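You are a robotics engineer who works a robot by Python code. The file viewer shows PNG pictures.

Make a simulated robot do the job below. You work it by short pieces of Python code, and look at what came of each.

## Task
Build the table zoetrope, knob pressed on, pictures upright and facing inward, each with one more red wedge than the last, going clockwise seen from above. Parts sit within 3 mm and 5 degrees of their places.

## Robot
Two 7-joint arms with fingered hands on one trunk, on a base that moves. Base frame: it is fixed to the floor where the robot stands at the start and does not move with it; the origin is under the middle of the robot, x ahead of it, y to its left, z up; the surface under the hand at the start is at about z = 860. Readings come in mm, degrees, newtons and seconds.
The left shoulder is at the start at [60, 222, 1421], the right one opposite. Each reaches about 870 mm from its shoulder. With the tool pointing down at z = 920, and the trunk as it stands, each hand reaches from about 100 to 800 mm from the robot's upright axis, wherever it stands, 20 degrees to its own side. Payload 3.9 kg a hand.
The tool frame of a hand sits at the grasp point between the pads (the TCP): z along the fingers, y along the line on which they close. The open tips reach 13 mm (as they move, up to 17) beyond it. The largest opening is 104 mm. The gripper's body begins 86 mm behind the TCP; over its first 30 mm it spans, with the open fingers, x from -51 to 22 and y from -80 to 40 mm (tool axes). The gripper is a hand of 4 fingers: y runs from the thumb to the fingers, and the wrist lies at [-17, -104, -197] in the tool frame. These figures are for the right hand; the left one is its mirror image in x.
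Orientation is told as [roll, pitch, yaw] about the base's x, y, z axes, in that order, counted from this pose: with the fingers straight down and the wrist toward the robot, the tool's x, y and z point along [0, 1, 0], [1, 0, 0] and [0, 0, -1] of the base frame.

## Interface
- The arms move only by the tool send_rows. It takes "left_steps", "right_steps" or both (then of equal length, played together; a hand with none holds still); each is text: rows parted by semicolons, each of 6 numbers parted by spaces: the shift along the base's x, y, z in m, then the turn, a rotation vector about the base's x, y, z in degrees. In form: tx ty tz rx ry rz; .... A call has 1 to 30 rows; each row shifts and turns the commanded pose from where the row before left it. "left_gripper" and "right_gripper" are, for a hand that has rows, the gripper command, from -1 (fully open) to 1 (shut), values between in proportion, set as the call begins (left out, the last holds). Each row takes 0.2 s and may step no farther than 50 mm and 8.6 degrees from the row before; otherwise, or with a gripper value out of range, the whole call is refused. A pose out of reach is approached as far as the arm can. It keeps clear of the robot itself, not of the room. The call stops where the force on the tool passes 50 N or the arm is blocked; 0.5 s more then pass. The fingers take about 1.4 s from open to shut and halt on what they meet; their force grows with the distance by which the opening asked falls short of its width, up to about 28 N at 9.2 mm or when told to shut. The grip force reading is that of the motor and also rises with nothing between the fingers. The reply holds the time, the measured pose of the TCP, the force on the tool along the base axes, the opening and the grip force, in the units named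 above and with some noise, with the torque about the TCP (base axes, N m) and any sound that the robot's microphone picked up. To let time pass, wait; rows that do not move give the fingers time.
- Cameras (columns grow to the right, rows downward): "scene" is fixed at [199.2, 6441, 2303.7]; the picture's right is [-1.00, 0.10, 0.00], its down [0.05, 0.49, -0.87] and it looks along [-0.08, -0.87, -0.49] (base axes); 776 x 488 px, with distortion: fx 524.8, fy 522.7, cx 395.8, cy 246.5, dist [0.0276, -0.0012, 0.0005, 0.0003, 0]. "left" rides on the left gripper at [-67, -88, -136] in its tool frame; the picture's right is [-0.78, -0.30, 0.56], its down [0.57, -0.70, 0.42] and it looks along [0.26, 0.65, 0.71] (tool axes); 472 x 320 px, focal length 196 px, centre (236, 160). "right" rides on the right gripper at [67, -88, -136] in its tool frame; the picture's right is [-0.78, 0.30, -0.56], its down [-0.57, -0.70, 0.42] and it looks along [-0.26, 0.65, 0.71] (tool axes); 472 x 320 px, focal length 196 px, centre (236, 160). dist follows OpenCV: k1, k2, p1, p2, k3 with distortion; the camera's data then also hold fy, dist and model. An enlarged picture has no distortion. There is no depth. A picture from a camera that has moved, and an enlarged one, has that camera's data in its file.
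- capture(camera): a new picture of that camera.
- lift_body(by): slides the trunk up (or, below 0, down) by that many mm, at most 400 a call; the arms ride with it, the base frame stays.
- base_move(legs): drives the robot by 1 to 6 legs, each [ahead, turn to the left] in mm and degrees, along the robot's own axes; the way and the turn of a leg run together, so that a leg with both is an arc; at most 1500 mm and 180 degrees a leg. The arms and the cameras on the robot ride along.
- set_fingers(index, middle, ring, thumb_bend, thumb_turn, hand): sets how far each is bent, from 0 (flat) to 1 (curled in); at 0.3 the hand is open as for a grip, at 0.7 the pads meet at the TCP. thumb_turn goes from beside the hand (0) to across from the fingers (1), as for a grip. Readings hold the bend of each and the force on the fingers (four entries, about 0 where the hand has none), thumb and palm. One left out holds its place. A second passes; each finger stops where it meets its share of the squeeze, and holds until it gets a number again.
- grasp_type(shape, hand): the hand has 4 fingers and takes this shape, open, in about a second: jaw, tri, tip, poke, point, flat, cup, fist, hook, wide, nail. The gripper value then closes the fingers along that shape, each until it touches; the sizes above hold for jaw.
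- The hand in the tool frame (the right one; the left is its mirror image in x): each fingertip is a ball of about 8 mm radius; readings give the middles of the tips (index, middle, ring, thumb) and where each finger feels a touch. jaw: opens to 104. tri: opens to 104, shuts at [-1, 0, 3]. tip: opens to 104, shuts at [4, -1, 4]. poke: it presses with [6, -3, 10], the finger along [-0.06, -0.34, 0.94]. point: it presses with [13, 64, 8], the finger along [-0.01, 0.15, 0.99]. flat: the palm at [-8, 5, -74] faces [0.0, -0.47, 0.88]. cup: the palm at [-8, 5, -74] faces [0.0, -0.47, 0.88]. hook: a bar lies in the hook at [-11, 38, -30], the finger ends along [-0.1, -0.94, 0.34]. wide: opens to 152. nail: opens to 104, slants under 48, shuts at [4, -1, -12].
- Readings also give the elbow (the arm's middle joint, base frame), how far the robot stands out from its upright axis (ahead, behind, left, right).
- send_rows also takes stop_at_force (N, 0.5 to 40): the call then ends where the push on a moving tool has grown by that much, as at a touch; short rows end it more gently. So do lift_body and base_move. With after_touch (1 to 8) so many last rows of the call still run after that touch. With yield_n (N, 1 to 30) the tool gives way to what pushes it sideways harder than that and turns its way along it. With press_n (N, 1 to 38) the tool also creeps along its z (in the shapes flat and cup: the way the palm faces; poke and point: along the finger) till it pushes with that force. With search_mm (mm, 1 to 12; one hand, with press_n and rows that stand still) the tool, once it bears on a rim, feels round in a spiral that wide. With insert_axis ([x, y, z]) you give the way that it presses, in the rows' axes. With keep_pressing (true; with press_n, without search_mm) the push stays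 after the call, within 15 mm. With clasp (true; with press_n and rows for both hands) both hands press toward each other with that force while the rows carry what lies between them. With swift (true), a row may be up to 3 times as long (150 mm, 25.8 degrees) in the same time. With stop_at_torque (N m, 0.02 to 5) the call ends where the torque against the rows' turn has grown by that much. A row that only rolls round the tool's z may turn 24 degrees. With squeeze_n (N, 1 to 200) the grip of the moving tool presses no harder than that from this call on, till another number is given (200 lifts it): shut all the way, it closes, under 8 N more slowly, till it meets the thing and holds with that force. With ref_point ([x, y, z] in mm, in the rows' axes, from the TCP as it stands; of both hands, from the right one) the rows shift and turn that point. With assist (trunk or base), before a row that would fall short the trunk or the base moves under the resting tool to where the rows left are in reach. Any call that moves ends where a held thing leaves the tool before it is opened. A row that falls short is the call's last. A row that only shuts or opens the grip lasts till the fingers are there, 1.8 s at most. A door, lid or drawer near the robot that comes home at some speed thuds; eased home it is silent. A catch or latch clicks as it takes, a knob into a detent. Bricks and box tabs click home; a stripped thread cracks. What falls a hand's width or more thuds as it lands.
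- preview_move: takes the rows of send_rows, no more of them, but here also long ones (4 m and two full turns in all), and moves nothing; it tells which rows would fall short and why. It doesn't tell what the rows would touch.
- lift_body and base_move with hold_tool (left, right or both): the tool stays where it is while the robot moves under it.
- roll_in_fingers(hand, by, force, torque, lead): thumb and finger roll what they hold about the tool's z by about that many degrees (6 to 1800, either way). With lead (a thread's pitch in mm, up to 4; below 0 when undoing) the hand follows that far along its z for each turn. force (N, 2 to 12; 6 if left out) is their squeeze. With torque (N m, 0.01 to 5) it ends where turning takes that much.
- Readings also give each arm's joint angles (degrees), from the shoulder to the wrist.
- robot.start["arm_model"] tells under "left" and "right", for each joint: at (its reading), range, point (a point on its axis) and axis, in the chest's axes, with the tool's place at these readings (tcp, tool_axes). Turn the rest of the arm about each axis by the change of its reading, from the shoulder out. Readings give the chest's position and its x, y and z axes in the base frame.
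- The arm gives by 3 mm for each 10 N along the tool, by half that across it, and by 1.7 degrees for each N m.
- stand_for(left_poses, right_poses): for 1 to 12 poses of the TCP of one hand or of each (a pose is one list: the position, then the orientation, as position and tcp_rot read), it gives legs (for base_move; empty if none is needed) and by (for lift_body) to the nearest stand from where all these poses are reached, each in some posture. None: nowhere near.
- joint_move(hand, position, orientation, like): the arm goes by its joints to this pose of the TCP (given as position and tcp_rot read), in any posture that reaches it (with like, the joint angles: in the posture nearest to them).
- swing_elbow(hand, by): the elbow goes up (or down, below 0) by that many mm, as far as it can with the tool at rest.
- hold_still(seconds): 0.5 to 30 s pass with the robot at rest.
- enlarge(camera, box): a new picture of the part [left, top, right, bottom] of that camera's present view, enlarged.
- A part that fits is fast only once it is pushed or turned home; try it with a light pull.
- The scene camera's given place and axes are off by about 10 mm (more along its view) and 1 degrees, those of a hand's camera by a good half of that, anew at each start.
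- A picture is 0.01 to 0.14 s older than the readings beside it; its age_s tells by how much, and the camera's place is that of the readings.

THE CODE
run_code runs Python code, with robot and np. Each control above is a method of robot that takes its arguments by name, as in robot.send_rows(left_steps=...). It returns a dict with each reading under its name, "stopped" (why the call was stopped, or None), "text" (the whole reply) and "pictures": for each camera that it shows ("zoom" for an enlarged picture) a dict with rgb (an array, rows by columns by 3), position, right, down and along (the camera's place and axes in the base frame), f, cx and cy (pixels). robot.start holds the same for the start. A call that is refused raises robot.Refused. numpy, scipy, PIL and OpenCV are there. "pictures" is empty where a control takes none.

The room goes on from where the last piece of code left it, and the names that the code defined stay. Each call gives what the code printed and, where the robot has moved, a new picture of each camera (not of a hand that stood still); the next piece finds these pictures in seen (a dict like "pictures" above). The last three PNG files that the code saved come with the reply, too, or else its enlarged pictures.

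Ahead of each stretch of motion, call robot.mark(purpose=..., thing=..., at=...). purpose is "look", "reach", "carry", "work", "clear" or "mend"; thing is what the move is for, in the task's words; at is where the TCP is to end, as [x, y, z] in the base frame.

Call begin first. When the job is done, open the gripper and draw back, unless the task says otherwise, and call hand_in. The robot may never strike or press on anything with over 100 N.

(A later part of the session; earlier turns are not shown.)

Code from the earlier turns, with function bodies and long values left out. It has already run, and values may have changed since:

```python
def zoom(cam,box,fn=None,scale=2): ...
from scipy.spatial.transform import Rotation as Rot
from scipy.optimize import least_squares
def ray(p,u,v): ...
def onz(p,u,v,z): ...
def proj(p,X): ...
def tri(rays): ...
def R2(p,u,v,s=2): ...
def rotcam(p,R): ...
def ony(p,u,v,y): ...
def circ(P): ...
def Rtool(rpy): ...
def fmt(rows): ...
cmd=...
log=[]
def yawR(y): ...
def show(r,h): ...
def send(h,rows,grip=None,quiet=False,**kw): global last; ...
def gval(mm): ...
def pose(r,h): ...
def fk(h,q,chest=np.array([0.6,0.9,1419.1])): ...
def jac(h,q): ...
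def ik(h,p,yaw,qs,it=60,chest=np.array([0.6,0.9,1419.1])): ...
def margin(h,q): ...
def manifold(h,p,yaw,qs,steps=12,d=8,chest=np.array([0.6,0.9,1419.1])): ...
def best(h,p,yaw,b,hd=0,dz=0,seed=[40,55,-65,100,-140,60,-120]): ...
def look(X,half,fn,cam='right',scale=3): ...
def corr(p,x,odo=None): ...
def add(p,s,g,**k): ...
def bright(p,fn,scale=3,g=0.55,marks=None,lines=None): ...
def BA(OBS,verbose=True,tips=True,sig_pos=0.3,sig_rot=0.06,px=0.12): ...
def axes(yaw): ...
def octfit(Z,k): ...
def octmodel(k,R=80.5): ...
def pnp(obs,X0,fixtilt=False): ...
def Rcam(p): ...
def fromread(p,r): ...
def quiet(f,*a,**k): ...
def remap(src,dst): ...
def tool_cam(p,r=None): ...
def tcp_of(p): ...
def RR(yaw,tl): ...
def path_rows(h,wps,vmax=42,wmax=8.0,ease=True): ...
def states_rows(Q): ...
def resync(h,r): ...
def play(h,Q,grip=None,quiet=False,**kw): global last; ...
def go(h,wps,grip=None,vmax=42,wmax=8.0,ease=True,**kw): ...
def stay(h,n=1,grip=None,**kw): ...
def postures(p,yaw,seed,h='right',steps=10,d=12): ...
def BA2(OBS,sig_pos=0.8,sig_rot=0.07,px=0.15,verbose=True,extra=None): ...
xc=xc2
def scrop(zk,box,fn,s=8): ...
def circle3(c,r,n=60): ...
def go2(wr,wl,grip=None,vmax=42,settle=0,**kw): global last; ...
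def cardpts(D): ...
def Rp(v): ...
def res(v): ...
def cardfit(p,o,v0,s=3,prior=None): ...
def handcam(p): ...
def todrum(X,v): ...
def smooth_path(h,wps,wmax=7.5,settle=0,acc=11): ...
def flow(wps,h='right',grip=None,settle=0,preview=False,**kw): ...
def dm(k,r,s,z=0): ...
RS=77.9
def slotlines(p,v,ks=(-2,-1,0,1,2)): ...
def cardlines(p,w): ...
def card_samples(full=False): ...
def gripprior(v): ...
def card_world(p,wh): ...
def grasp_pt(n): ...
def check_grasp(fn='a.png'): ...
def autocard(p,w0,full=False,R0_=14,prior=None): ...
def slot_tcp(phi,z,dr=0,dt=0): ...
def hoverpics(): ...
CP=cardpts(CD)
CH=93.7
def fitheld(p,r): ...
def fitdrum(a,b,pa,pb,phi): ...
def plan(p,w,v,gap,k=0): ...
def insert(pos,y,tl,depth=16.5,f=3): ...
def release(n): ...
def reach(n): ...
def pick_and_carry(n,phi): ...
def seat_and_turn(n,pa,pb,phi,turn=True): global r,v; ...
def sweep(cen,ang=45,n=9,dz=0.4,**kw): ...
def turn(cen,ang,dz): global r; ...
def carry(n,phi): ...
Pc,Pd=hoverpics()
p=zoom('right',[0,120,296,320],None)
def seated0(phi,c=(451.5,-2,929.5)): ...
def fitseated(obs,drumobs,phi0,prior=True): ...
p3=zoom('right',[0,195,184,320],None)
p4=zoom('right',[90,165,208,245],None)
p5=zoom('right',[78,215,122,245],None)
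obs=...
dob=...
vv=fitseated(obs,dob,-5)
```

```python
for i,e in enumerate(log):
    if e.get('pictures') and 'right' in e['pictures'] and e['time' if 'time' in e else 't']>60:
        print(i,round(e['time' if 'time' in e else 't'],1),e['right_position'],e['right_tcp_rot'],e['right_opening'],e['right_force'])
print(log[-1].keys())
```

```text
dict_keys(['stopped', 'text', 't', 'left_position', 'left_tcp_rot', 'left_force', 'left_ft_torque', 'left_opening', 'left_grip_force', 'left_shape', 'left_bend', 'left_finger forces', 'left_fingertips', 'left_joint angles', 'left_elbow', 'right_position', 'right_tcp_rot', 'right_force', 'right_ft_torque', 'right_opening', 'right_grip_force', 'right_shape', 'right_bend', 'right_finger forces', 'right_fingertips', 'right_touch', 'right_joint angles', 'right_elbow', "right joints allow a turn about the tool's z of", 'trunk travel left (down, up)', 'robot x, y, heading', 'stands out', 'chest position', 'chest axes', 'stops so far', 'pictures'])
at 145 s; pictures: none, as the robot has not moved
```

```python
for i,e in enumerate(log):
    if e['t']>55: print(i,round(e['t'],1),e['right_position'],e['right_tcp_rot'],e['right_opening'],e['right_force'],list(e['pictures']))
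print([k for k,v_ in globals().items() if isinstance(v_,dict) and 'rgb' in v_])
```

```text
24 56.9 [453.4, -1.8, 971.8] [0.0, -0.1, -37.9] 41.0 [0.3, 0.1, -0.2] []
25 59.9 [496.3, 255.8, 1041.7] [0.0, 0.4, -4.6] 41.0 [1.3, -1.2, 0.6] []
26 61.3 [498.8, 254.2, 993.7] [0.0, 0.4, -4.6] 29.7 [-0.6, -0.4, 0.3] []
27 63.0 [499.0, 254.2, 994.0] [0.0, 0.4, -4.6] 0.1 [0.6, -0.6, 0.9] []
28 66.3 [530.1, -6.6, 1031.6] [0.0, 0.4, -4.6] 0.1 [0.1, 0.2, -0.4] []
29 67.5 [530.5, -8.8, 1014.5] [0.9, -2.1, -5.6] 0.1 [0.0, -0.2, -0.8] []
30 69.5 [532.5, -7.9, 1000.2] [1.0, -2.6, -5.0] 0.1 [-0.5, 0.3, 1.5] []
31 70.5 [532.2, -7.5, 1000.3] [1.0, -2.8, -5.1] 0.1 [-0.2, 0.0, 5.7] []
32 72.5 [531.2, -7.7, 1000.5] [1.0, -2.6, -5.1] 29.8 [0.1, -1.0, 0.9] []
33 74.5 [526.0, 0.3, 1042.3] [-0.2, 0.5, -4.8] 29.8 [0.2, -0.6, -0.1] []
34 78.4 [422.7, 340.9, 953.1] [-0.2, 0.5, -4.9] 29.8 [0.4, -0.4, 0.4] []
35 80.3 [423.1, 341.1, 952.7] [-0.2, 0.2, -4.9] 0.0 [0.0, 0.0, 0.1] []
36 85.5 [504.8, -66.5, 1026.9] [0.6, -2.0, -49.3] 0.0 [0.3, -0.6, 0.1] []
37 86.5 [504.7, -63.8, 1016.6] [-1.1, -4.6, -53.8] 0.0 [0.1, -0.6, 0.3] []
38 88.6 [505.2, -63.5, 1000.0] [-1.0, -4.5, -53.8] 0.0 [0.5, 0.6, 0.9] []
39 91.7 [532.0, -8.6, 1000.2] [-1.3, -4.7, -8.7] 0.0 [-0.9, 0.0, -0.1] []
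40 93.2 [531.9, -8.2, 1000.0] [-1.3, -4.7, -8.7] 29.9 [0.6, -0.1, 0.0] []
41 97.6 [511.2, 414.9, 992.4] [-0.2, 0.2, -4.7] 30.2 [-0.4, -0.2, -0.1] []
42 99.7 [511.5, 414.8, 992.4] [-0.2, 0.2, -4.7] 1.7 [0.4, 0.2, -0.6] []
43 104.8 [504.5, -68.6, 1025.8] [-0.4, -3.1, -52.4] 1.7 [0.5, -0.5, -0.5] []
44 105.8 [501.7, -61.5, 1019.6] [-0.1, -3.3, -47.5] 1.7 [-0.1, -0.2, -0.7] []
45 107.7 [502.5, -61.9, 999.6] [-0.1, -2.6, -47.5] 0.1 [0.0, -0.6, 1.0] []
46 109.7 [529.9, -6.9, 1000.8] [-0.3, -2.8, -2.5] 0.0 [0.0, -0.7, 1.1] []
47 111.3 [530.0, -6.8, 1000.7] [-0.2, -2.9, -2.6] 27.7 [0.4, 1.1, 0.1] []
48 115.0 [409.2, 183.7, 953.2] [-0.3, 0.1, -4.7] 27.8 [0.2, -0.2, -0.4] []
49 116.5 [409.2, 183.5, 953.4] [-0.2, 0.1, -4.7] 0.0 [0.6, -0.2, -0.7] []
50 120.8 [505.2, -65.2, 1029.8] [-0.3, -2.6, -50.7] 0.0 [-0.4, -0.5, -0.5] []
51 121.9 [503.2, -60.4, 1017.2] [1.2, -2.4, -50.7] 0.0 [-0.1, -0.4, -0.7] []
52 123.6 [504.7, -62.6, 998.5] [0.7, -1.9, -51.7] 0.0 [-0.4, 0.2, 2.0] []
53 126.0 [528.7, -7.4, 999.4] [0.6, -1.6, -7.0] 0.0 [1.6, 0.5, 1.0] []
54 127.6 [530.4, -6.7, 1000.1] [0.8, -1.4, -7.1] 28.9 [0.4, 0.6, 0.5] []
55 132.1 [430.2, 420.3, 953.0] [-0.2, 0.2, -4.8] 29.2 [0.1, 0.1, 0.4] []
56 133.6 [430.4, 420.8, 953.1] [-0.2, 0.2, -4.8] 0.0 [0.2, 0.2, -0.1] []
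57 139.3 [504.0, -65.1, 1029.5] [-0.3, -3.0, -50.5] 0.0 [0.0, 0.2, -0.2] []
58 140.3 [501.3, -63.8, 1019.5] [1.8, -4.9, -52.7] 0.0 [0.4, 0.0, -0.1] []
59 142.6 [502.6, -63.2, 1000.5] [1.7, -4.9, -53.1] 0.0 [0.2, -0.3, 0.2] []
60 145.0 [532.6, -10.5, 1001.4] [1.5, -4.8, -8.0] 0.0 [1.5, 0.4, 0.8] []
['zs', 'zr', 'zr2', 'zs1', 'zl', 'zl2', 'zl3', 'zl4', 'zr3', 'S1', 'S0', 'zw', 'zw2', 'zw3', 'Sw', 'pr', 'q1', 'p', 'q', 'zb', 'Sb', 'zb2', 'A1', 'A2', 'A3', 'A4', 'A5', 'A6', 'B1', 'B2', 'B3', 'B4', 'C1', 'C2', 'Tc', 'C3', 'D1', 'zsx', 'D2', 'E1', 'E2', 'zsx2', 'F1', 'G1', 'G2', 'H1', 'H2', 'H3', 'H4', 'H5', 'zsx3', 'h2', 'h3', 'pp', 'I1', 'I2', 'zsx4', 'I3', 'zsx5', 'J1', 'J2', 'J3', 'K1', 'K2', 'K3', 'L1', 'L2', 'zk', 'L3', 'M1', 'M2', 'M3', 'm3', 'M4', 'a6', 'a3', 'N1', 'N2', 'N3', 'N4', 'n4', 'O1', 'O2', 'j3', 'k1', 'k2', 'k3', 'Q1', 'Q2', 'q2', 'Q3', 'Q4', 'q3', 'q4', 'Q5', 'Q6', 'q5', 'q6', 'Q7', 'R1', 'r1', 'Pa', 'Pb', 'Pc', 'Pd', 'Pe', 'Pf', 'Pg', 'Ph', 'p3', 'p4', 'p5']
at 145 s; pictures: none, as the robot has not moved
```

```python
def retarget(p,eref,enew):
    T=lambda e:(np.array(e['right_position'],float),Rot.from_euler('xyz',e['right_tcp_rot'],degrees=True).as_matrix())
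    a,Ra=T(eref);b,Rb=T(enew);D=Rb@Ra.T;q=dict(p)
    q['position']=b+D@(np.array(p['position'])-a)
    for k in('right','down','along'): q[k]=D@np.array(p[k])
    return q
print('--- card 5 just above its slot: cards 4 (1) and 3 (2)')
dob=[(Pc,0,'oL',(202,578)),(Pc,-1,'oL',(785,903)),(Pc,0,'iL',(163,657)),(Pc,0,'iR',(722,937)),(Pd,1,'iL',(223,496)),(Pd,-1,'oR',(1055,799)),(Pd,-2,'oL',(1059,841)),(Pd,-1,'iR',(1027,824))]
obs=[(Pd,1,'tbl',(308,248)),(Pd,1,'tbr',(770,147)),(Pd,1,'tfr',(777,168)),(Pd,1,'pTL',(308,343)),(Pd,1,'pTR',(711,233)),(Pd,1,'pBL',(267,457)),(Pd,1,'c',(485,346)),(Pd,2,'tbr',(176,288)),(Pd,2,'tfr',(213,305)),(Pd,2,'pTR',(197,390)),(Pd,2,'c',(30,672))]
_=fitseated(obs,dob,-50)
print('--- card 4 just above its slot: cards 3 (1) and 2 (2)')
c_=retarget(Pc,log[58],log[51]);d_=retarget(Pd,log[58],log[51])
dob=[(c_,0,'oL',(268,533)),(c_,-1,'oL',(828,870)),(c_,0,'iL',(227,608)),(c_,0,'iR',(764,902)),(d_,1,'iL',(271,455)),(d_,-1,'oR',(1064,780)),(d_,-2,'oL',(1067,823)),(d_,-1,'iR',(1035,802))]
obs=[(d_,1,'tbl',(345,216)),(d_,1,'tbr',(793,128)),(d_,1,'tfr',(802,151)),(d_,1,'pTL',(348,307)),(d_,1,'pTR',(736,214)),(d_,1,'pBL',(308,420)),(d_,1,'c',(518,317)),(d_,2,'tbr',(260,280)),(d_,2,'tfr',(295,296)),(d_,2,'pTR',(269,371)),(d_,2,'c',(100,625))]
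_=fitseated(obs,dob,-50)
```

```text
--- card 5 just above its slot: cards 4 (1) and 3 (2)
drum [451.54  -2.86 929.8   -0.9   -0.14 -50.11] max res 0.47312430759367885
slot 1 bottom radial,tang, lean out, yaw [ 0.58 -1.27  0.85 -0.03] dz -1.01
slot 2 bottom radial,tang, lean out, yaw [-0.66 -1.49  3.16 -0.32] dz 0.13
--- card 4 just above its slot: cards 3 (1) and 2 (2)
drum [451.02  -3.98 928.27  -0.94   0.03 -49.54] max res 0.6211979761832751
slot 1 bottom radial,tang, lean out, yaw [ 0.43 -0.73  2.23 -0.07] dz -1.52
slot 2 bottom radial,tang, lean out, yaw [-0.74 -1.53  1.45 -0.74] dz 0.1
at 145 s; pictures: none, as the robot has not moved
```

```python
release(5)
P5r=zoom('right',[90,150,296,290],None);bright(P5r,'b.png',g=0.7,scale=2)
wps=reach(6); flow(wps,preview=True)
print(np.round(smooth_path('right',wps),1))
```

```text
opened 28.4 [0.4, 0.0, -0.2] [532.6, -10.7, 1001.2] [ 531.27   -9.46 1001.  ]
14 rows every row is in reach
[[ 531.3   -9.5 1001.9   -7.7    1.2   -5.3]
 [ 531.3   -9.5 1008.    -7.7    1.2   -5.3]
 [ 531.3   -9.5 1021.4   -7.7    1.2   -5.3]
 [ 530.3   -4.8 1033.4   -7.6    1.1   -4.8]
 [ 526.5   13.3 1046.    -7.1    0.7   -3.1]
 [ 520.1   43.9 1045.6   -6.6    0.6   -2.5]
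 [ 511.9   83.1 1045.    -5.9    0.4   -1.6]
 [ 503.8  121.4 1044.5   -5.3    0.2   -0.7]
 [ 497.8  150.2 1044.1   -4.8    0.    -0.1]
 [ 493.9  168.9 1036.6   -4.7    0.     0. ]
 [ 492.2  177.1 1029.1   -4.7    0.     0. ]
 [ 492.2  177.1 1019.4   -4.7    0.     0. ]
 [ 492.2  177.1 1009.6   -4.7    0.     0. ]
 [ 492.2  177.1  999.8   -4.7    0.     0. ]
 [ 492.2  177.1  993.9   -4.7    0.     0. ]]
at 146 s; pictures: scene, right, b.png
```

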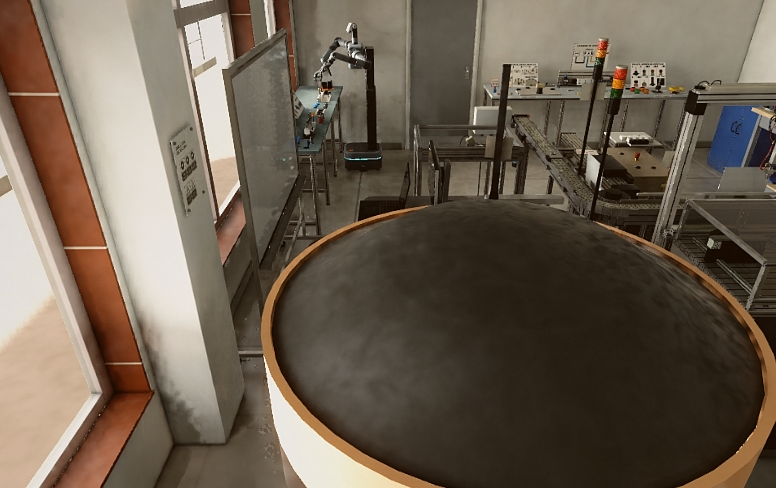

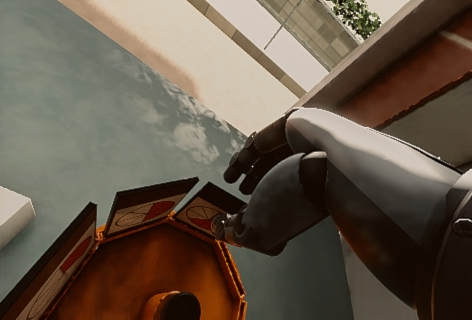

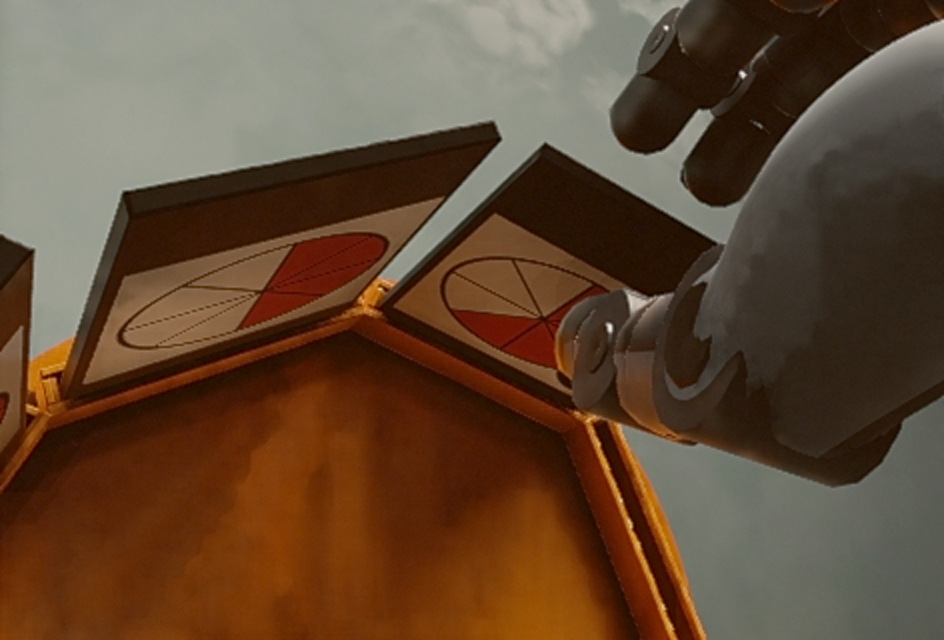

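```python
p=zoom('right',[150,165,268,245],None);hc=handcam(p)
wh5,st=autocard(hc,[-1.2,0.5,9,-2.4,5,2.7],R0_=14);print('card 5 free',card_world(p,wh5),st)
r=flow(wps); wh=check_grasp()
```

```text
card 5 free [ 531.25  -10.13 1008.78   -0.91    0.51   -5.23] (65, 64, 0.08, np.float64(-0.05))
t 149.6 stopped None
  position [492.1, 178.0, 992.8]
  tcp_rot [-0.4, 0.1, -4.7]
  force [0.8, 0.5, 0.6]
  ft_torque [0.01, -0.01, -0.02]
  opening 28.7
  grip_force 0.1
  finger forces [0.0, 0.0, 0.0, 0.1, 0.1, 0.1]
  fingertips [[9.3, 23.0, 3.8], [-10.8, 22.6, 4.2], [-30.2, -6.6, -53.9], [0.1, -24.1, 3.3]]
  joint angles [77.8, 45.4, -92.7, 114.7, -141.1, 74.3, -77.4]
  elbow [380.4, -135.5, 1348.7]
  ["right joints allow a turn about the tool's z of: [320.0, -160.0]", 'stops so far: 1']
card in hand [-0.39 -3.69  9.6   0.36  0.16 -0.17] (61, 61, 0.09, np.float64(0.09))
at 150 s; pictures: scene, right, a.png
```

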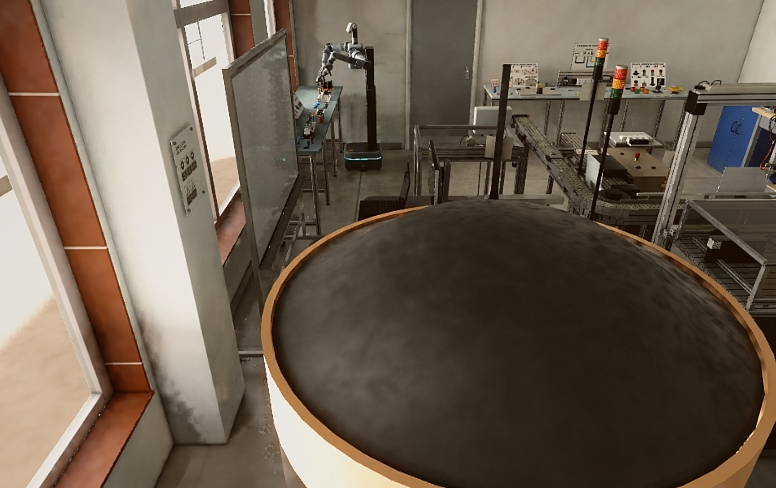

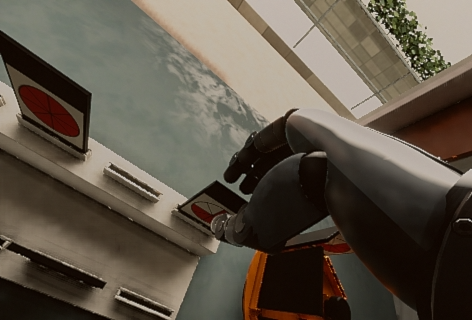

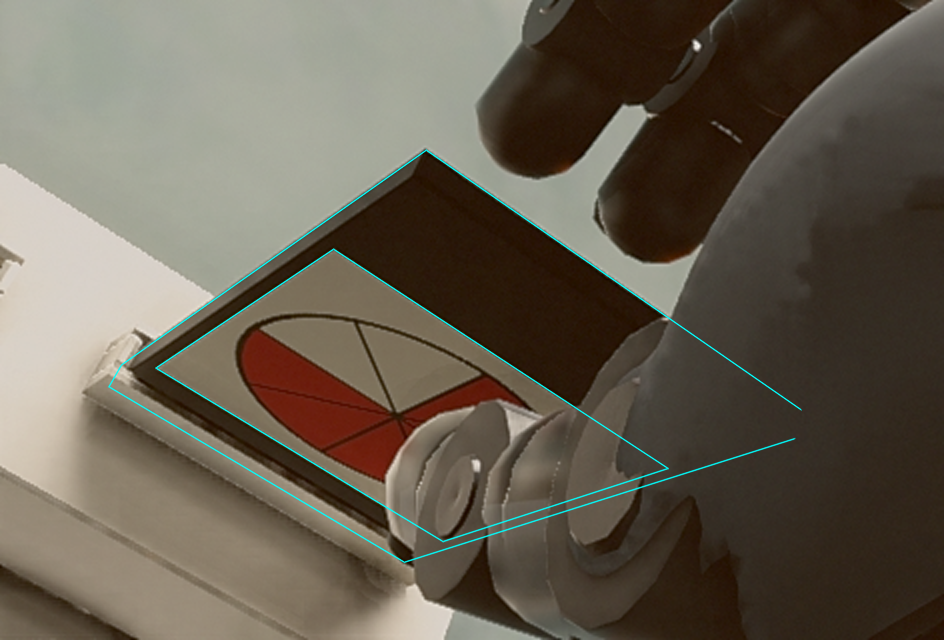

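```python
r=pick_and_carry(6,-50); Pa,Pb=hoverpics(); wh=fitheld(Pa,r)
```

```text
[3.5, 3.9, 0.0, 0.0, 7.3, 0.0] [[7.4, 1.7, 4.2], [-11.1, 1.0, 4.2], None, [0.2, -2.0, 2.9]]
19 rows every row is in reach
t 155.4 stopped None
  position [503.8, -64.5, 1027.1]
  tcp_rot [-0.2, -2.9, -50.6]
  force [1.0, -0.1, -0.1]
  ft_torque [-0.02, 0.03, 0.03]
  opening 0.2
  grip_force 11.9
  finger forces [5.4, 4.9, 0.0, 0.0, 10.4, 0.1]
  fingertips [[7.3, 7.8, 3.6], [-11.5, 7.0, 4.3], [-29.8, -5.2, -64.3], [-0.3, -8.1, 2.9]]
  joint angles [75.8, 76.8, -93.3, 120.7, -133.1, 82.8, -60.1]
  elbow [285.7, -247.8, 1394.8]
  ["right joints allow a turn about the tool's z of: [270.0, -70.0]", 'stops so far: 1']
tcp [ 505.    -63.2  1026.72] cmd [ 503.72  -65.35 1030.  ]
in hand [ 0.52 -3.71 11.49  0.53  2.26 -2.03] (72, 71, 0.1, np.float64(0.08)) grip level -0.07 tips -0.35
at 155 s; pictures: scene, right, a.png, b.png
```

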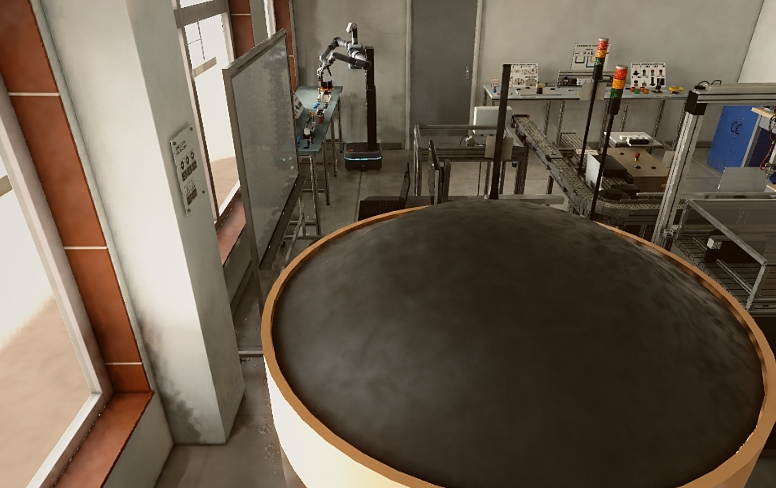

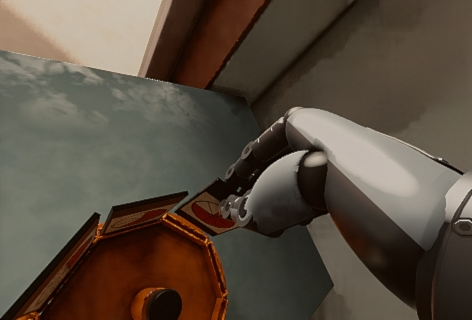

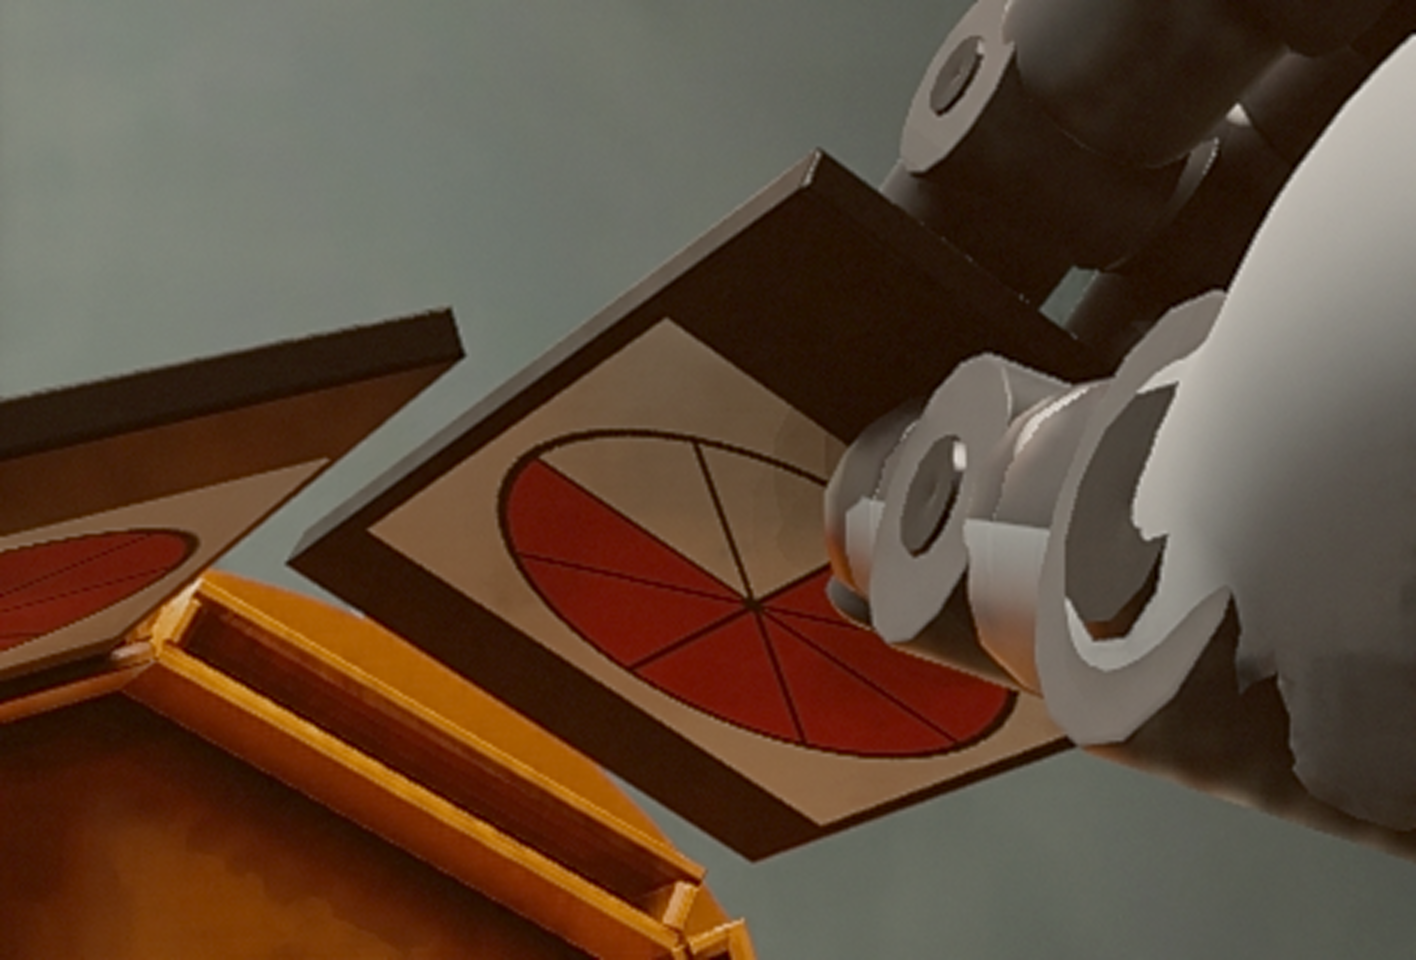

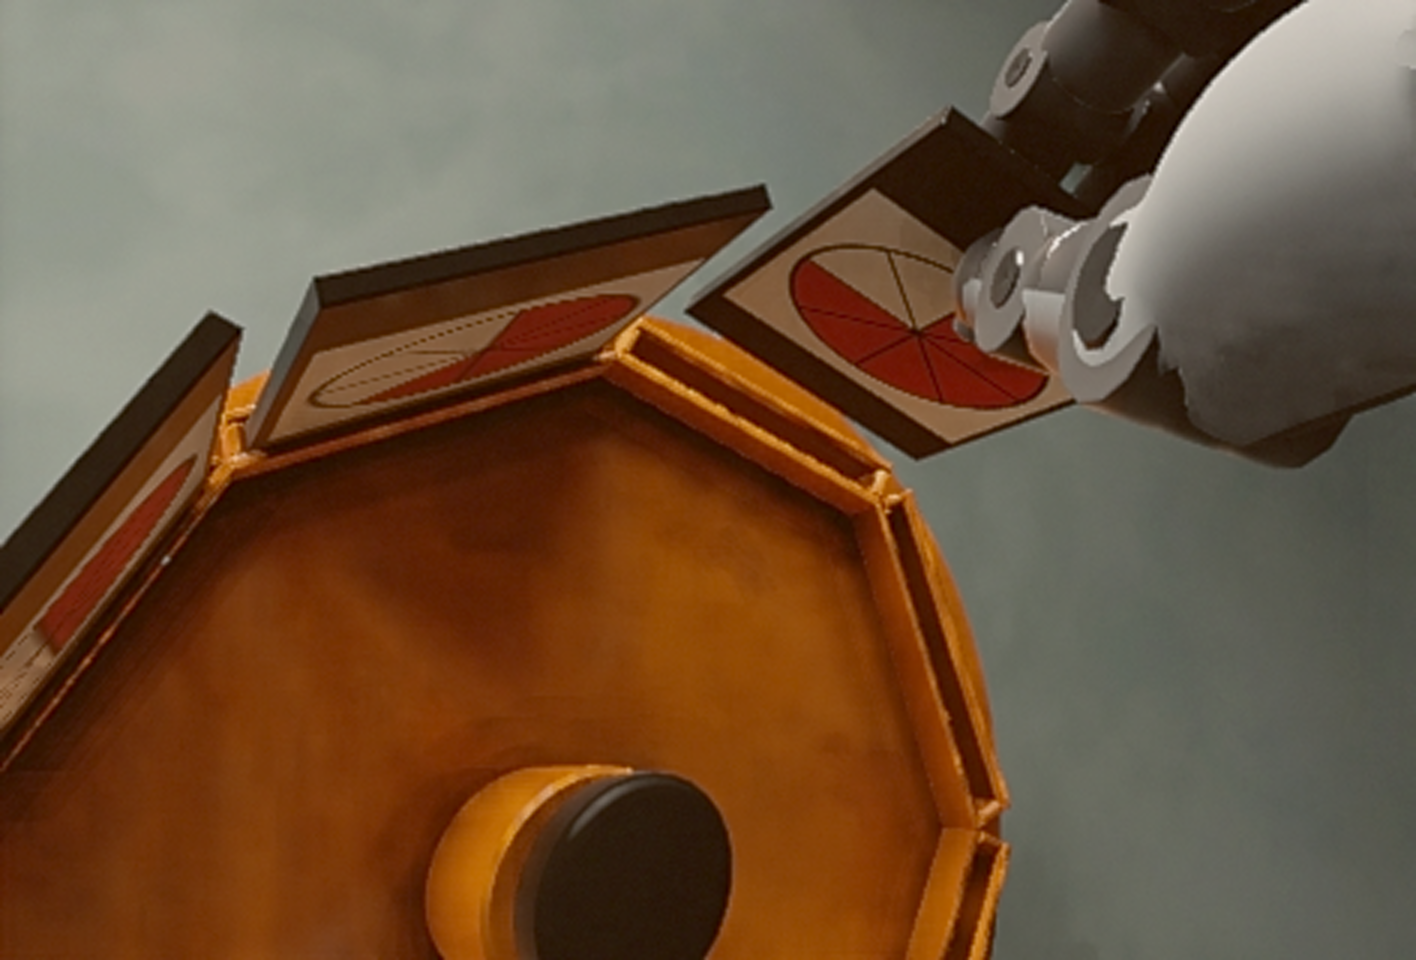

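```python
pa={(0,'oL'):(202,572),(0,'oR'):(706,874),(-1,'oL'):(743,920),(0,'iL'):(157,653),(0,'iR'):(681,954)};pb={(1,'iL'):(229,475),(-1,'oR'):(1008,806),(-2,'oL'):(1009,846),(-1,'iR'):(978,828)}
v=fitdrum(Pa,Pb,pa,pb,-50)
w=card_world(Pa,wh); pos,y,tl=plan(Pa,w,v,4); print(pos,y,tl)
def dobs(a,b,pa,pb): return [(a,k,n,uv) for (k,n),uv in pa.items()]+[(b,k,n,uv) for (k,n),uv in pb.items()]
obs=[(Pb,1,'tbl',(315,278)),(Pb,1,'tbr',(765,184)),(Pb,1,'tfr',(773,207)),(Pb,1,'pTL',(314,355)),(Pb,1,'pTR',(703,258)),(Pb,1,'pBL',(270,444)),(Pb,1,'c',(476,355)),(Pb,2,'tbr',(211,311)),(Pb,2,'tfr',(243,329)),(Pb,2,'pTR',(219,396)),(Pb,2,'c',(52,648))]
_=fitseated(obs,dobs(Pa,Pb,pa,pb),-50)
```

```text
drum [451.06  -1.33 929.39  -0.12  -1.55 -49.98] max res px 0.73
bottom-slot (radial,tang,z) [ 5.06 -1.66 13.68] lean [ 0.29 -0.58 -2.53] move [-1.24  4.68 -9.69]
[ 502.48  -60.67 1020.31] -47.95654227849612 [-1.97 -1.43]
drum [451.37  -1.45 928.26  -0.85  -0.88 -50.2 ] max res 1.017822110830295
slot 1 bottom radial,tang, lean out, yaw [ 0.11 -0.41  1.17  0.19] dz -2.02
slot 2 bottom radial,tang, lean out, yaw [-0.88 -1.66  2.4   0.87] dz 0.29
at 155 s; pictures: none, as the robot has not moved
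```

```python
tl=0.5*(np.array(tl)+np.array([-2.0,-1.0]))
r=flow([(pos,y,tl,6)],settle=1,quiet=True); Pc,Pd=hoverpics(); wh=fitheld(Pc,r)
```

```text
tcp [ 502.99  -60.29 1018.53] cmd [ 502.48  -60.67 1020.31]
in hand [ 0.55 -3.69 11.49  0.53  2.29 -2.04] (72, 71, 0.1, np.float64(0.11)) grip level -0.05 tips -0.35
at 156 s; pictures: scene, right, a.png, b.png
```

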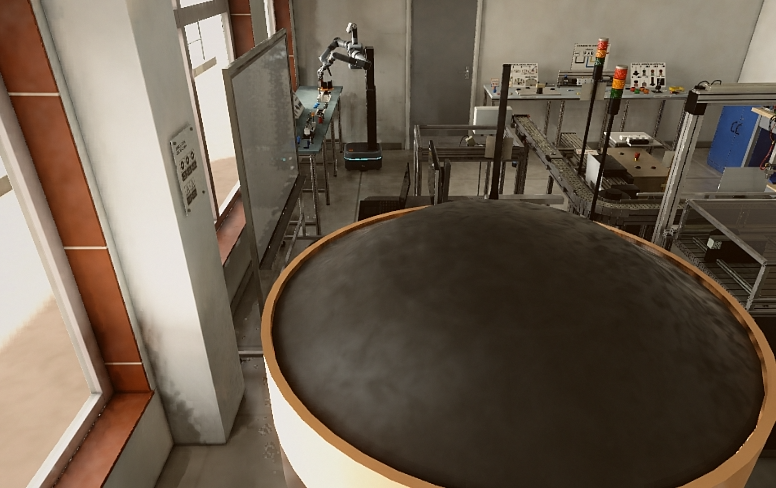

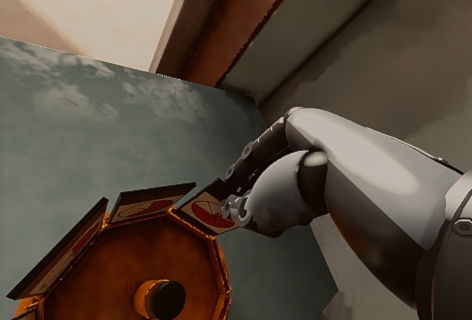

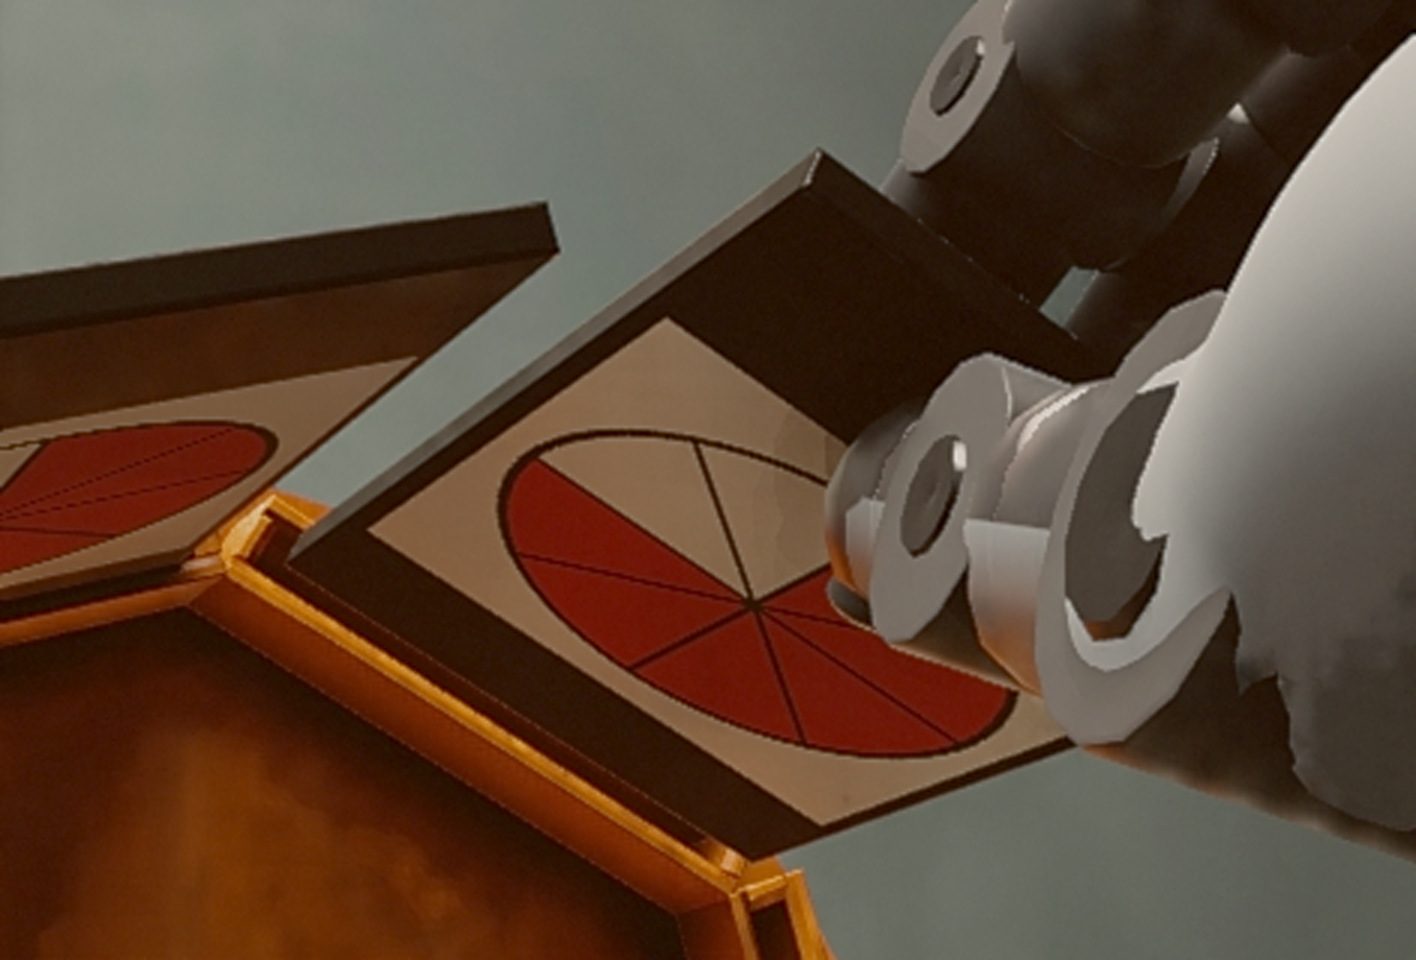

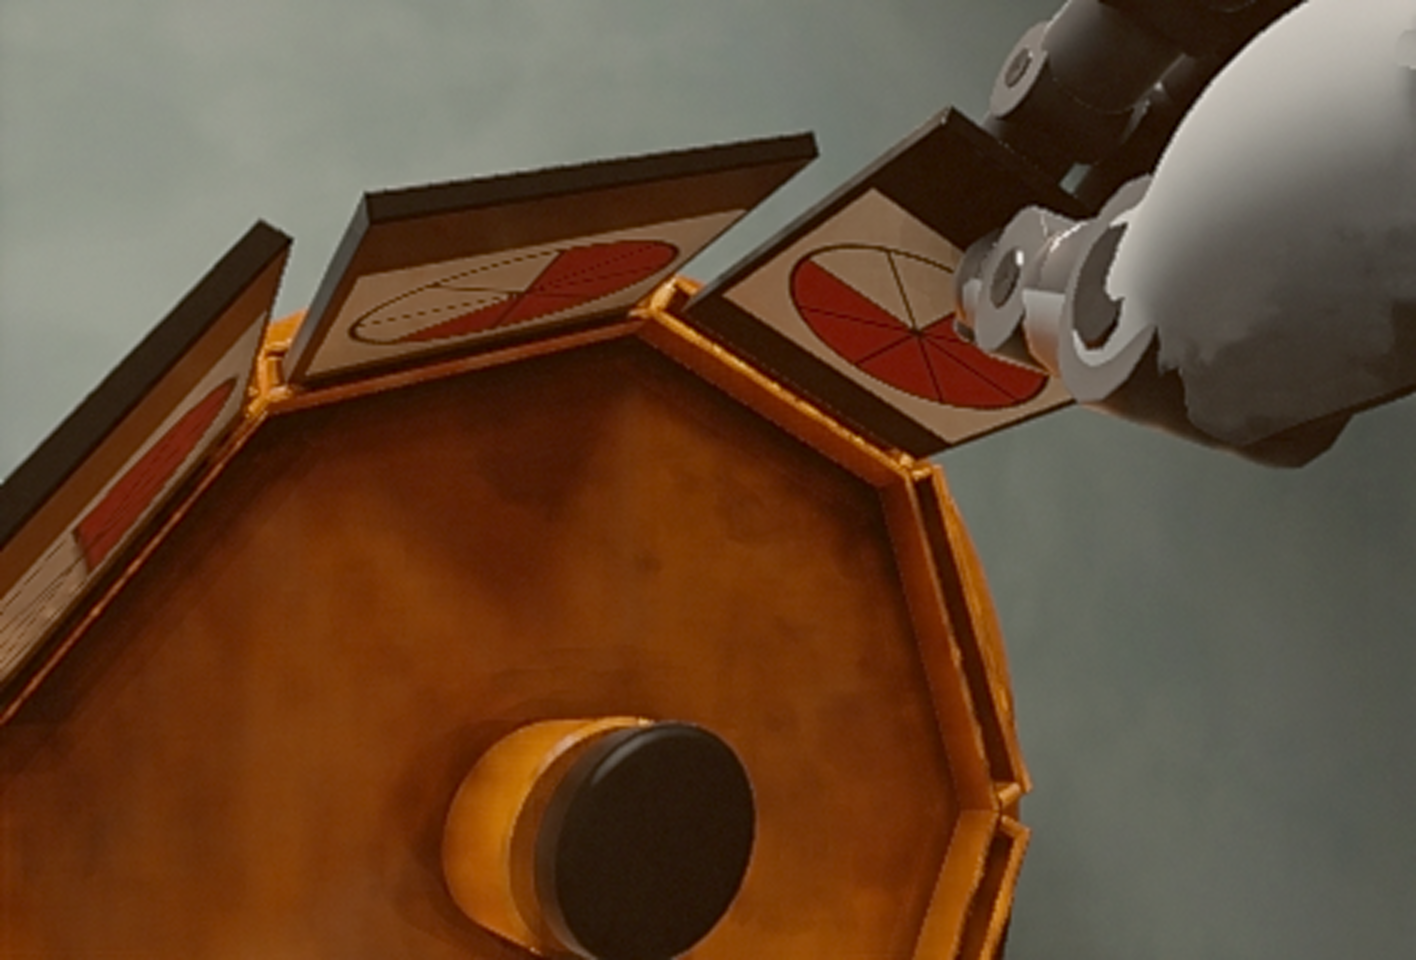

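```python
pa={(0,'oL'):(272,491),(-1,'oL'):(801,869),(0,'iL'):(226,566),(0,'iR'):(735,896)};pb={(1,'iL'):(266,406),(-1,'oR'):(1031,789),(-2,'oL'):(1030,831),(-1,'iR'):(1000,811)}
v=fitdrum(Pc,Pd,pa,pb,-50)
w=card_world(Pc,wh); pos,y,tl=plan(Pc,w,v,1); cen=cmd['right'][0][:2]+v[:2]-tcp_of(Pc)[0][:2]
print(pos,y,tl,cen)
```

```text
drum [451.25  -2.08 930.41  -0.21  -0.91 -49.99] max res px 0.52
bottom-slot (radial,tang,z) [-0.38 -1.39  4.94] lean [-0.02  0.38 -0.13] move [ 0.94  1.01 -3.94]
[ 503.42  -59.66 1016.37] -47.81561268580876 [-2.26 -1.47] [450.74  -2.46]
at 156 s; pictures: none, as the robot has not moved
```

```python
r=insert(pos,y,tl)
p=zoom('right',[150,165,268,245],None); w=card_world(p,fitheld(p,r)); print(w, r['right_position'], cmd['right'][0]); bright(p,'a.png',g=0.7,scale=2)
```

```text
went below the lip by 15.5 force [0.0, -0.3, 1.9] | None
in hand [ 0.51 -3.42 11.52  0.34  2.11 -2.69] (73, 73, 0.08, np.float64(0.03)) grip level -0.04 tips -0.35
[ 501.36  -62.6  1008.96   -0.49    0.3   -50.77] [503.2, -61.1, 999.5] [503.42 -59.66 999.87]
at 158 s; pictures: scene, right, a.png
```

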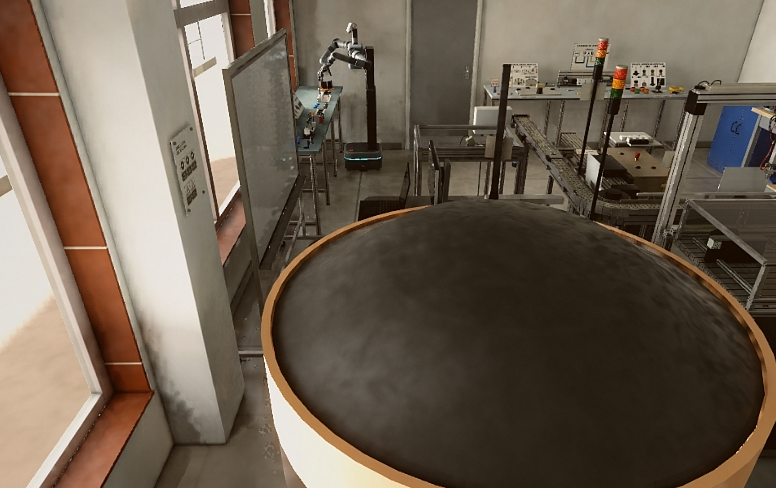

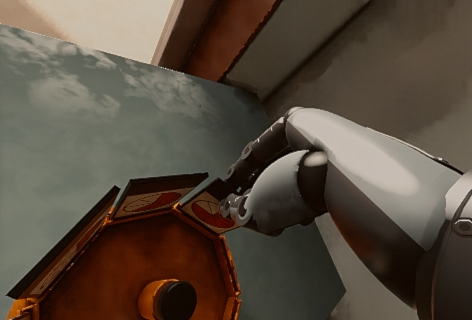

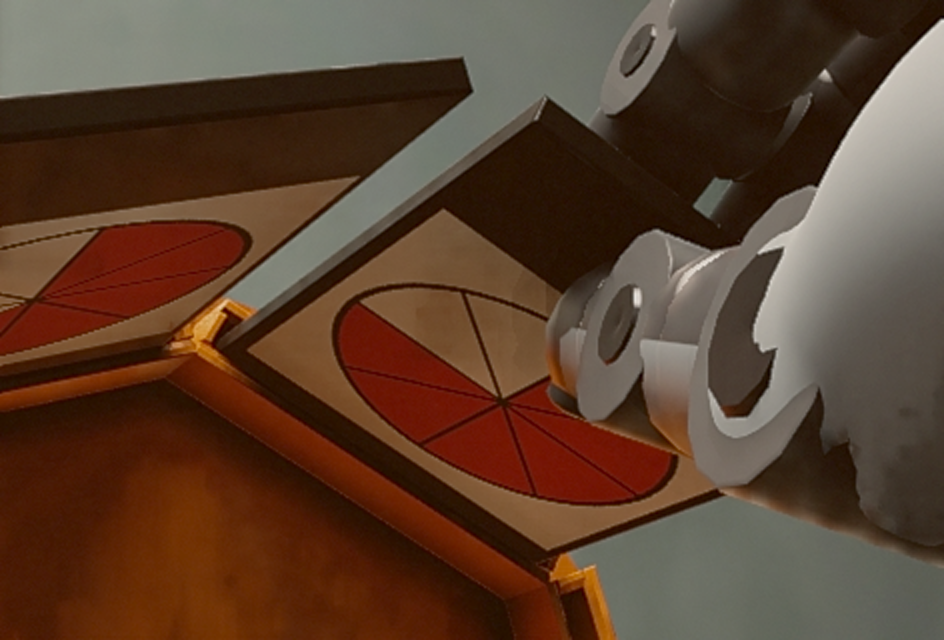

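```python
w=turn(cen,45,0.8)
```

```text
turned [0.0, -0.3, -0.4] None [529.2, -7.2, 999.6] [ 528.43   -5.66 1000.67]
in hand [ 0.44 -3.29 11.06 -0.5   1.75 -3.6 ] (73, 70, 0.07, np.float64(0.17)) grip level -0.01 tips -0.35
now [ 529.47   -9.63 1010.53   -1.37   -0.73   -6.4 ]
at 160 s; pictures: scene, right, b.png
```

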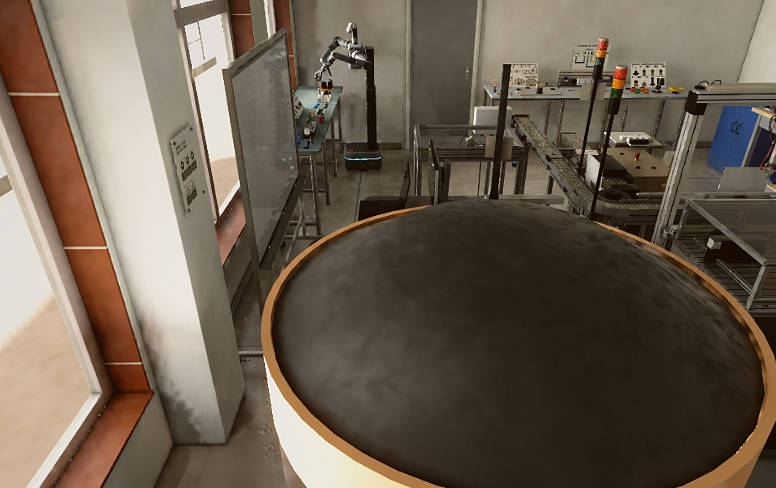

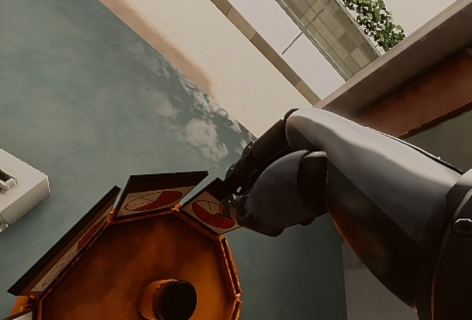

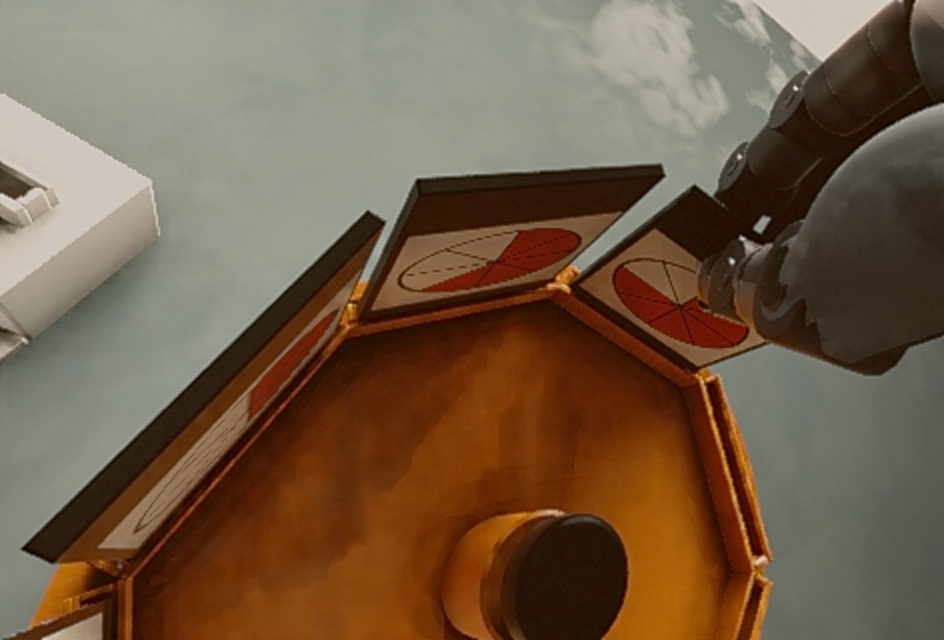

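```python
p3=zoom('right',[0,178,184,303],None);bright(p3,'a.png',g=0.6)
p4=zoom('right',[100,155,218,235],None);bright(p4,'b.png',g=0.6)
p5=zoom('right',[130,200,307,320],None);bright(p5,'c.png',g=0.6)
```

```text
at 160 s; pictures: a.png, b.png, c.png
```

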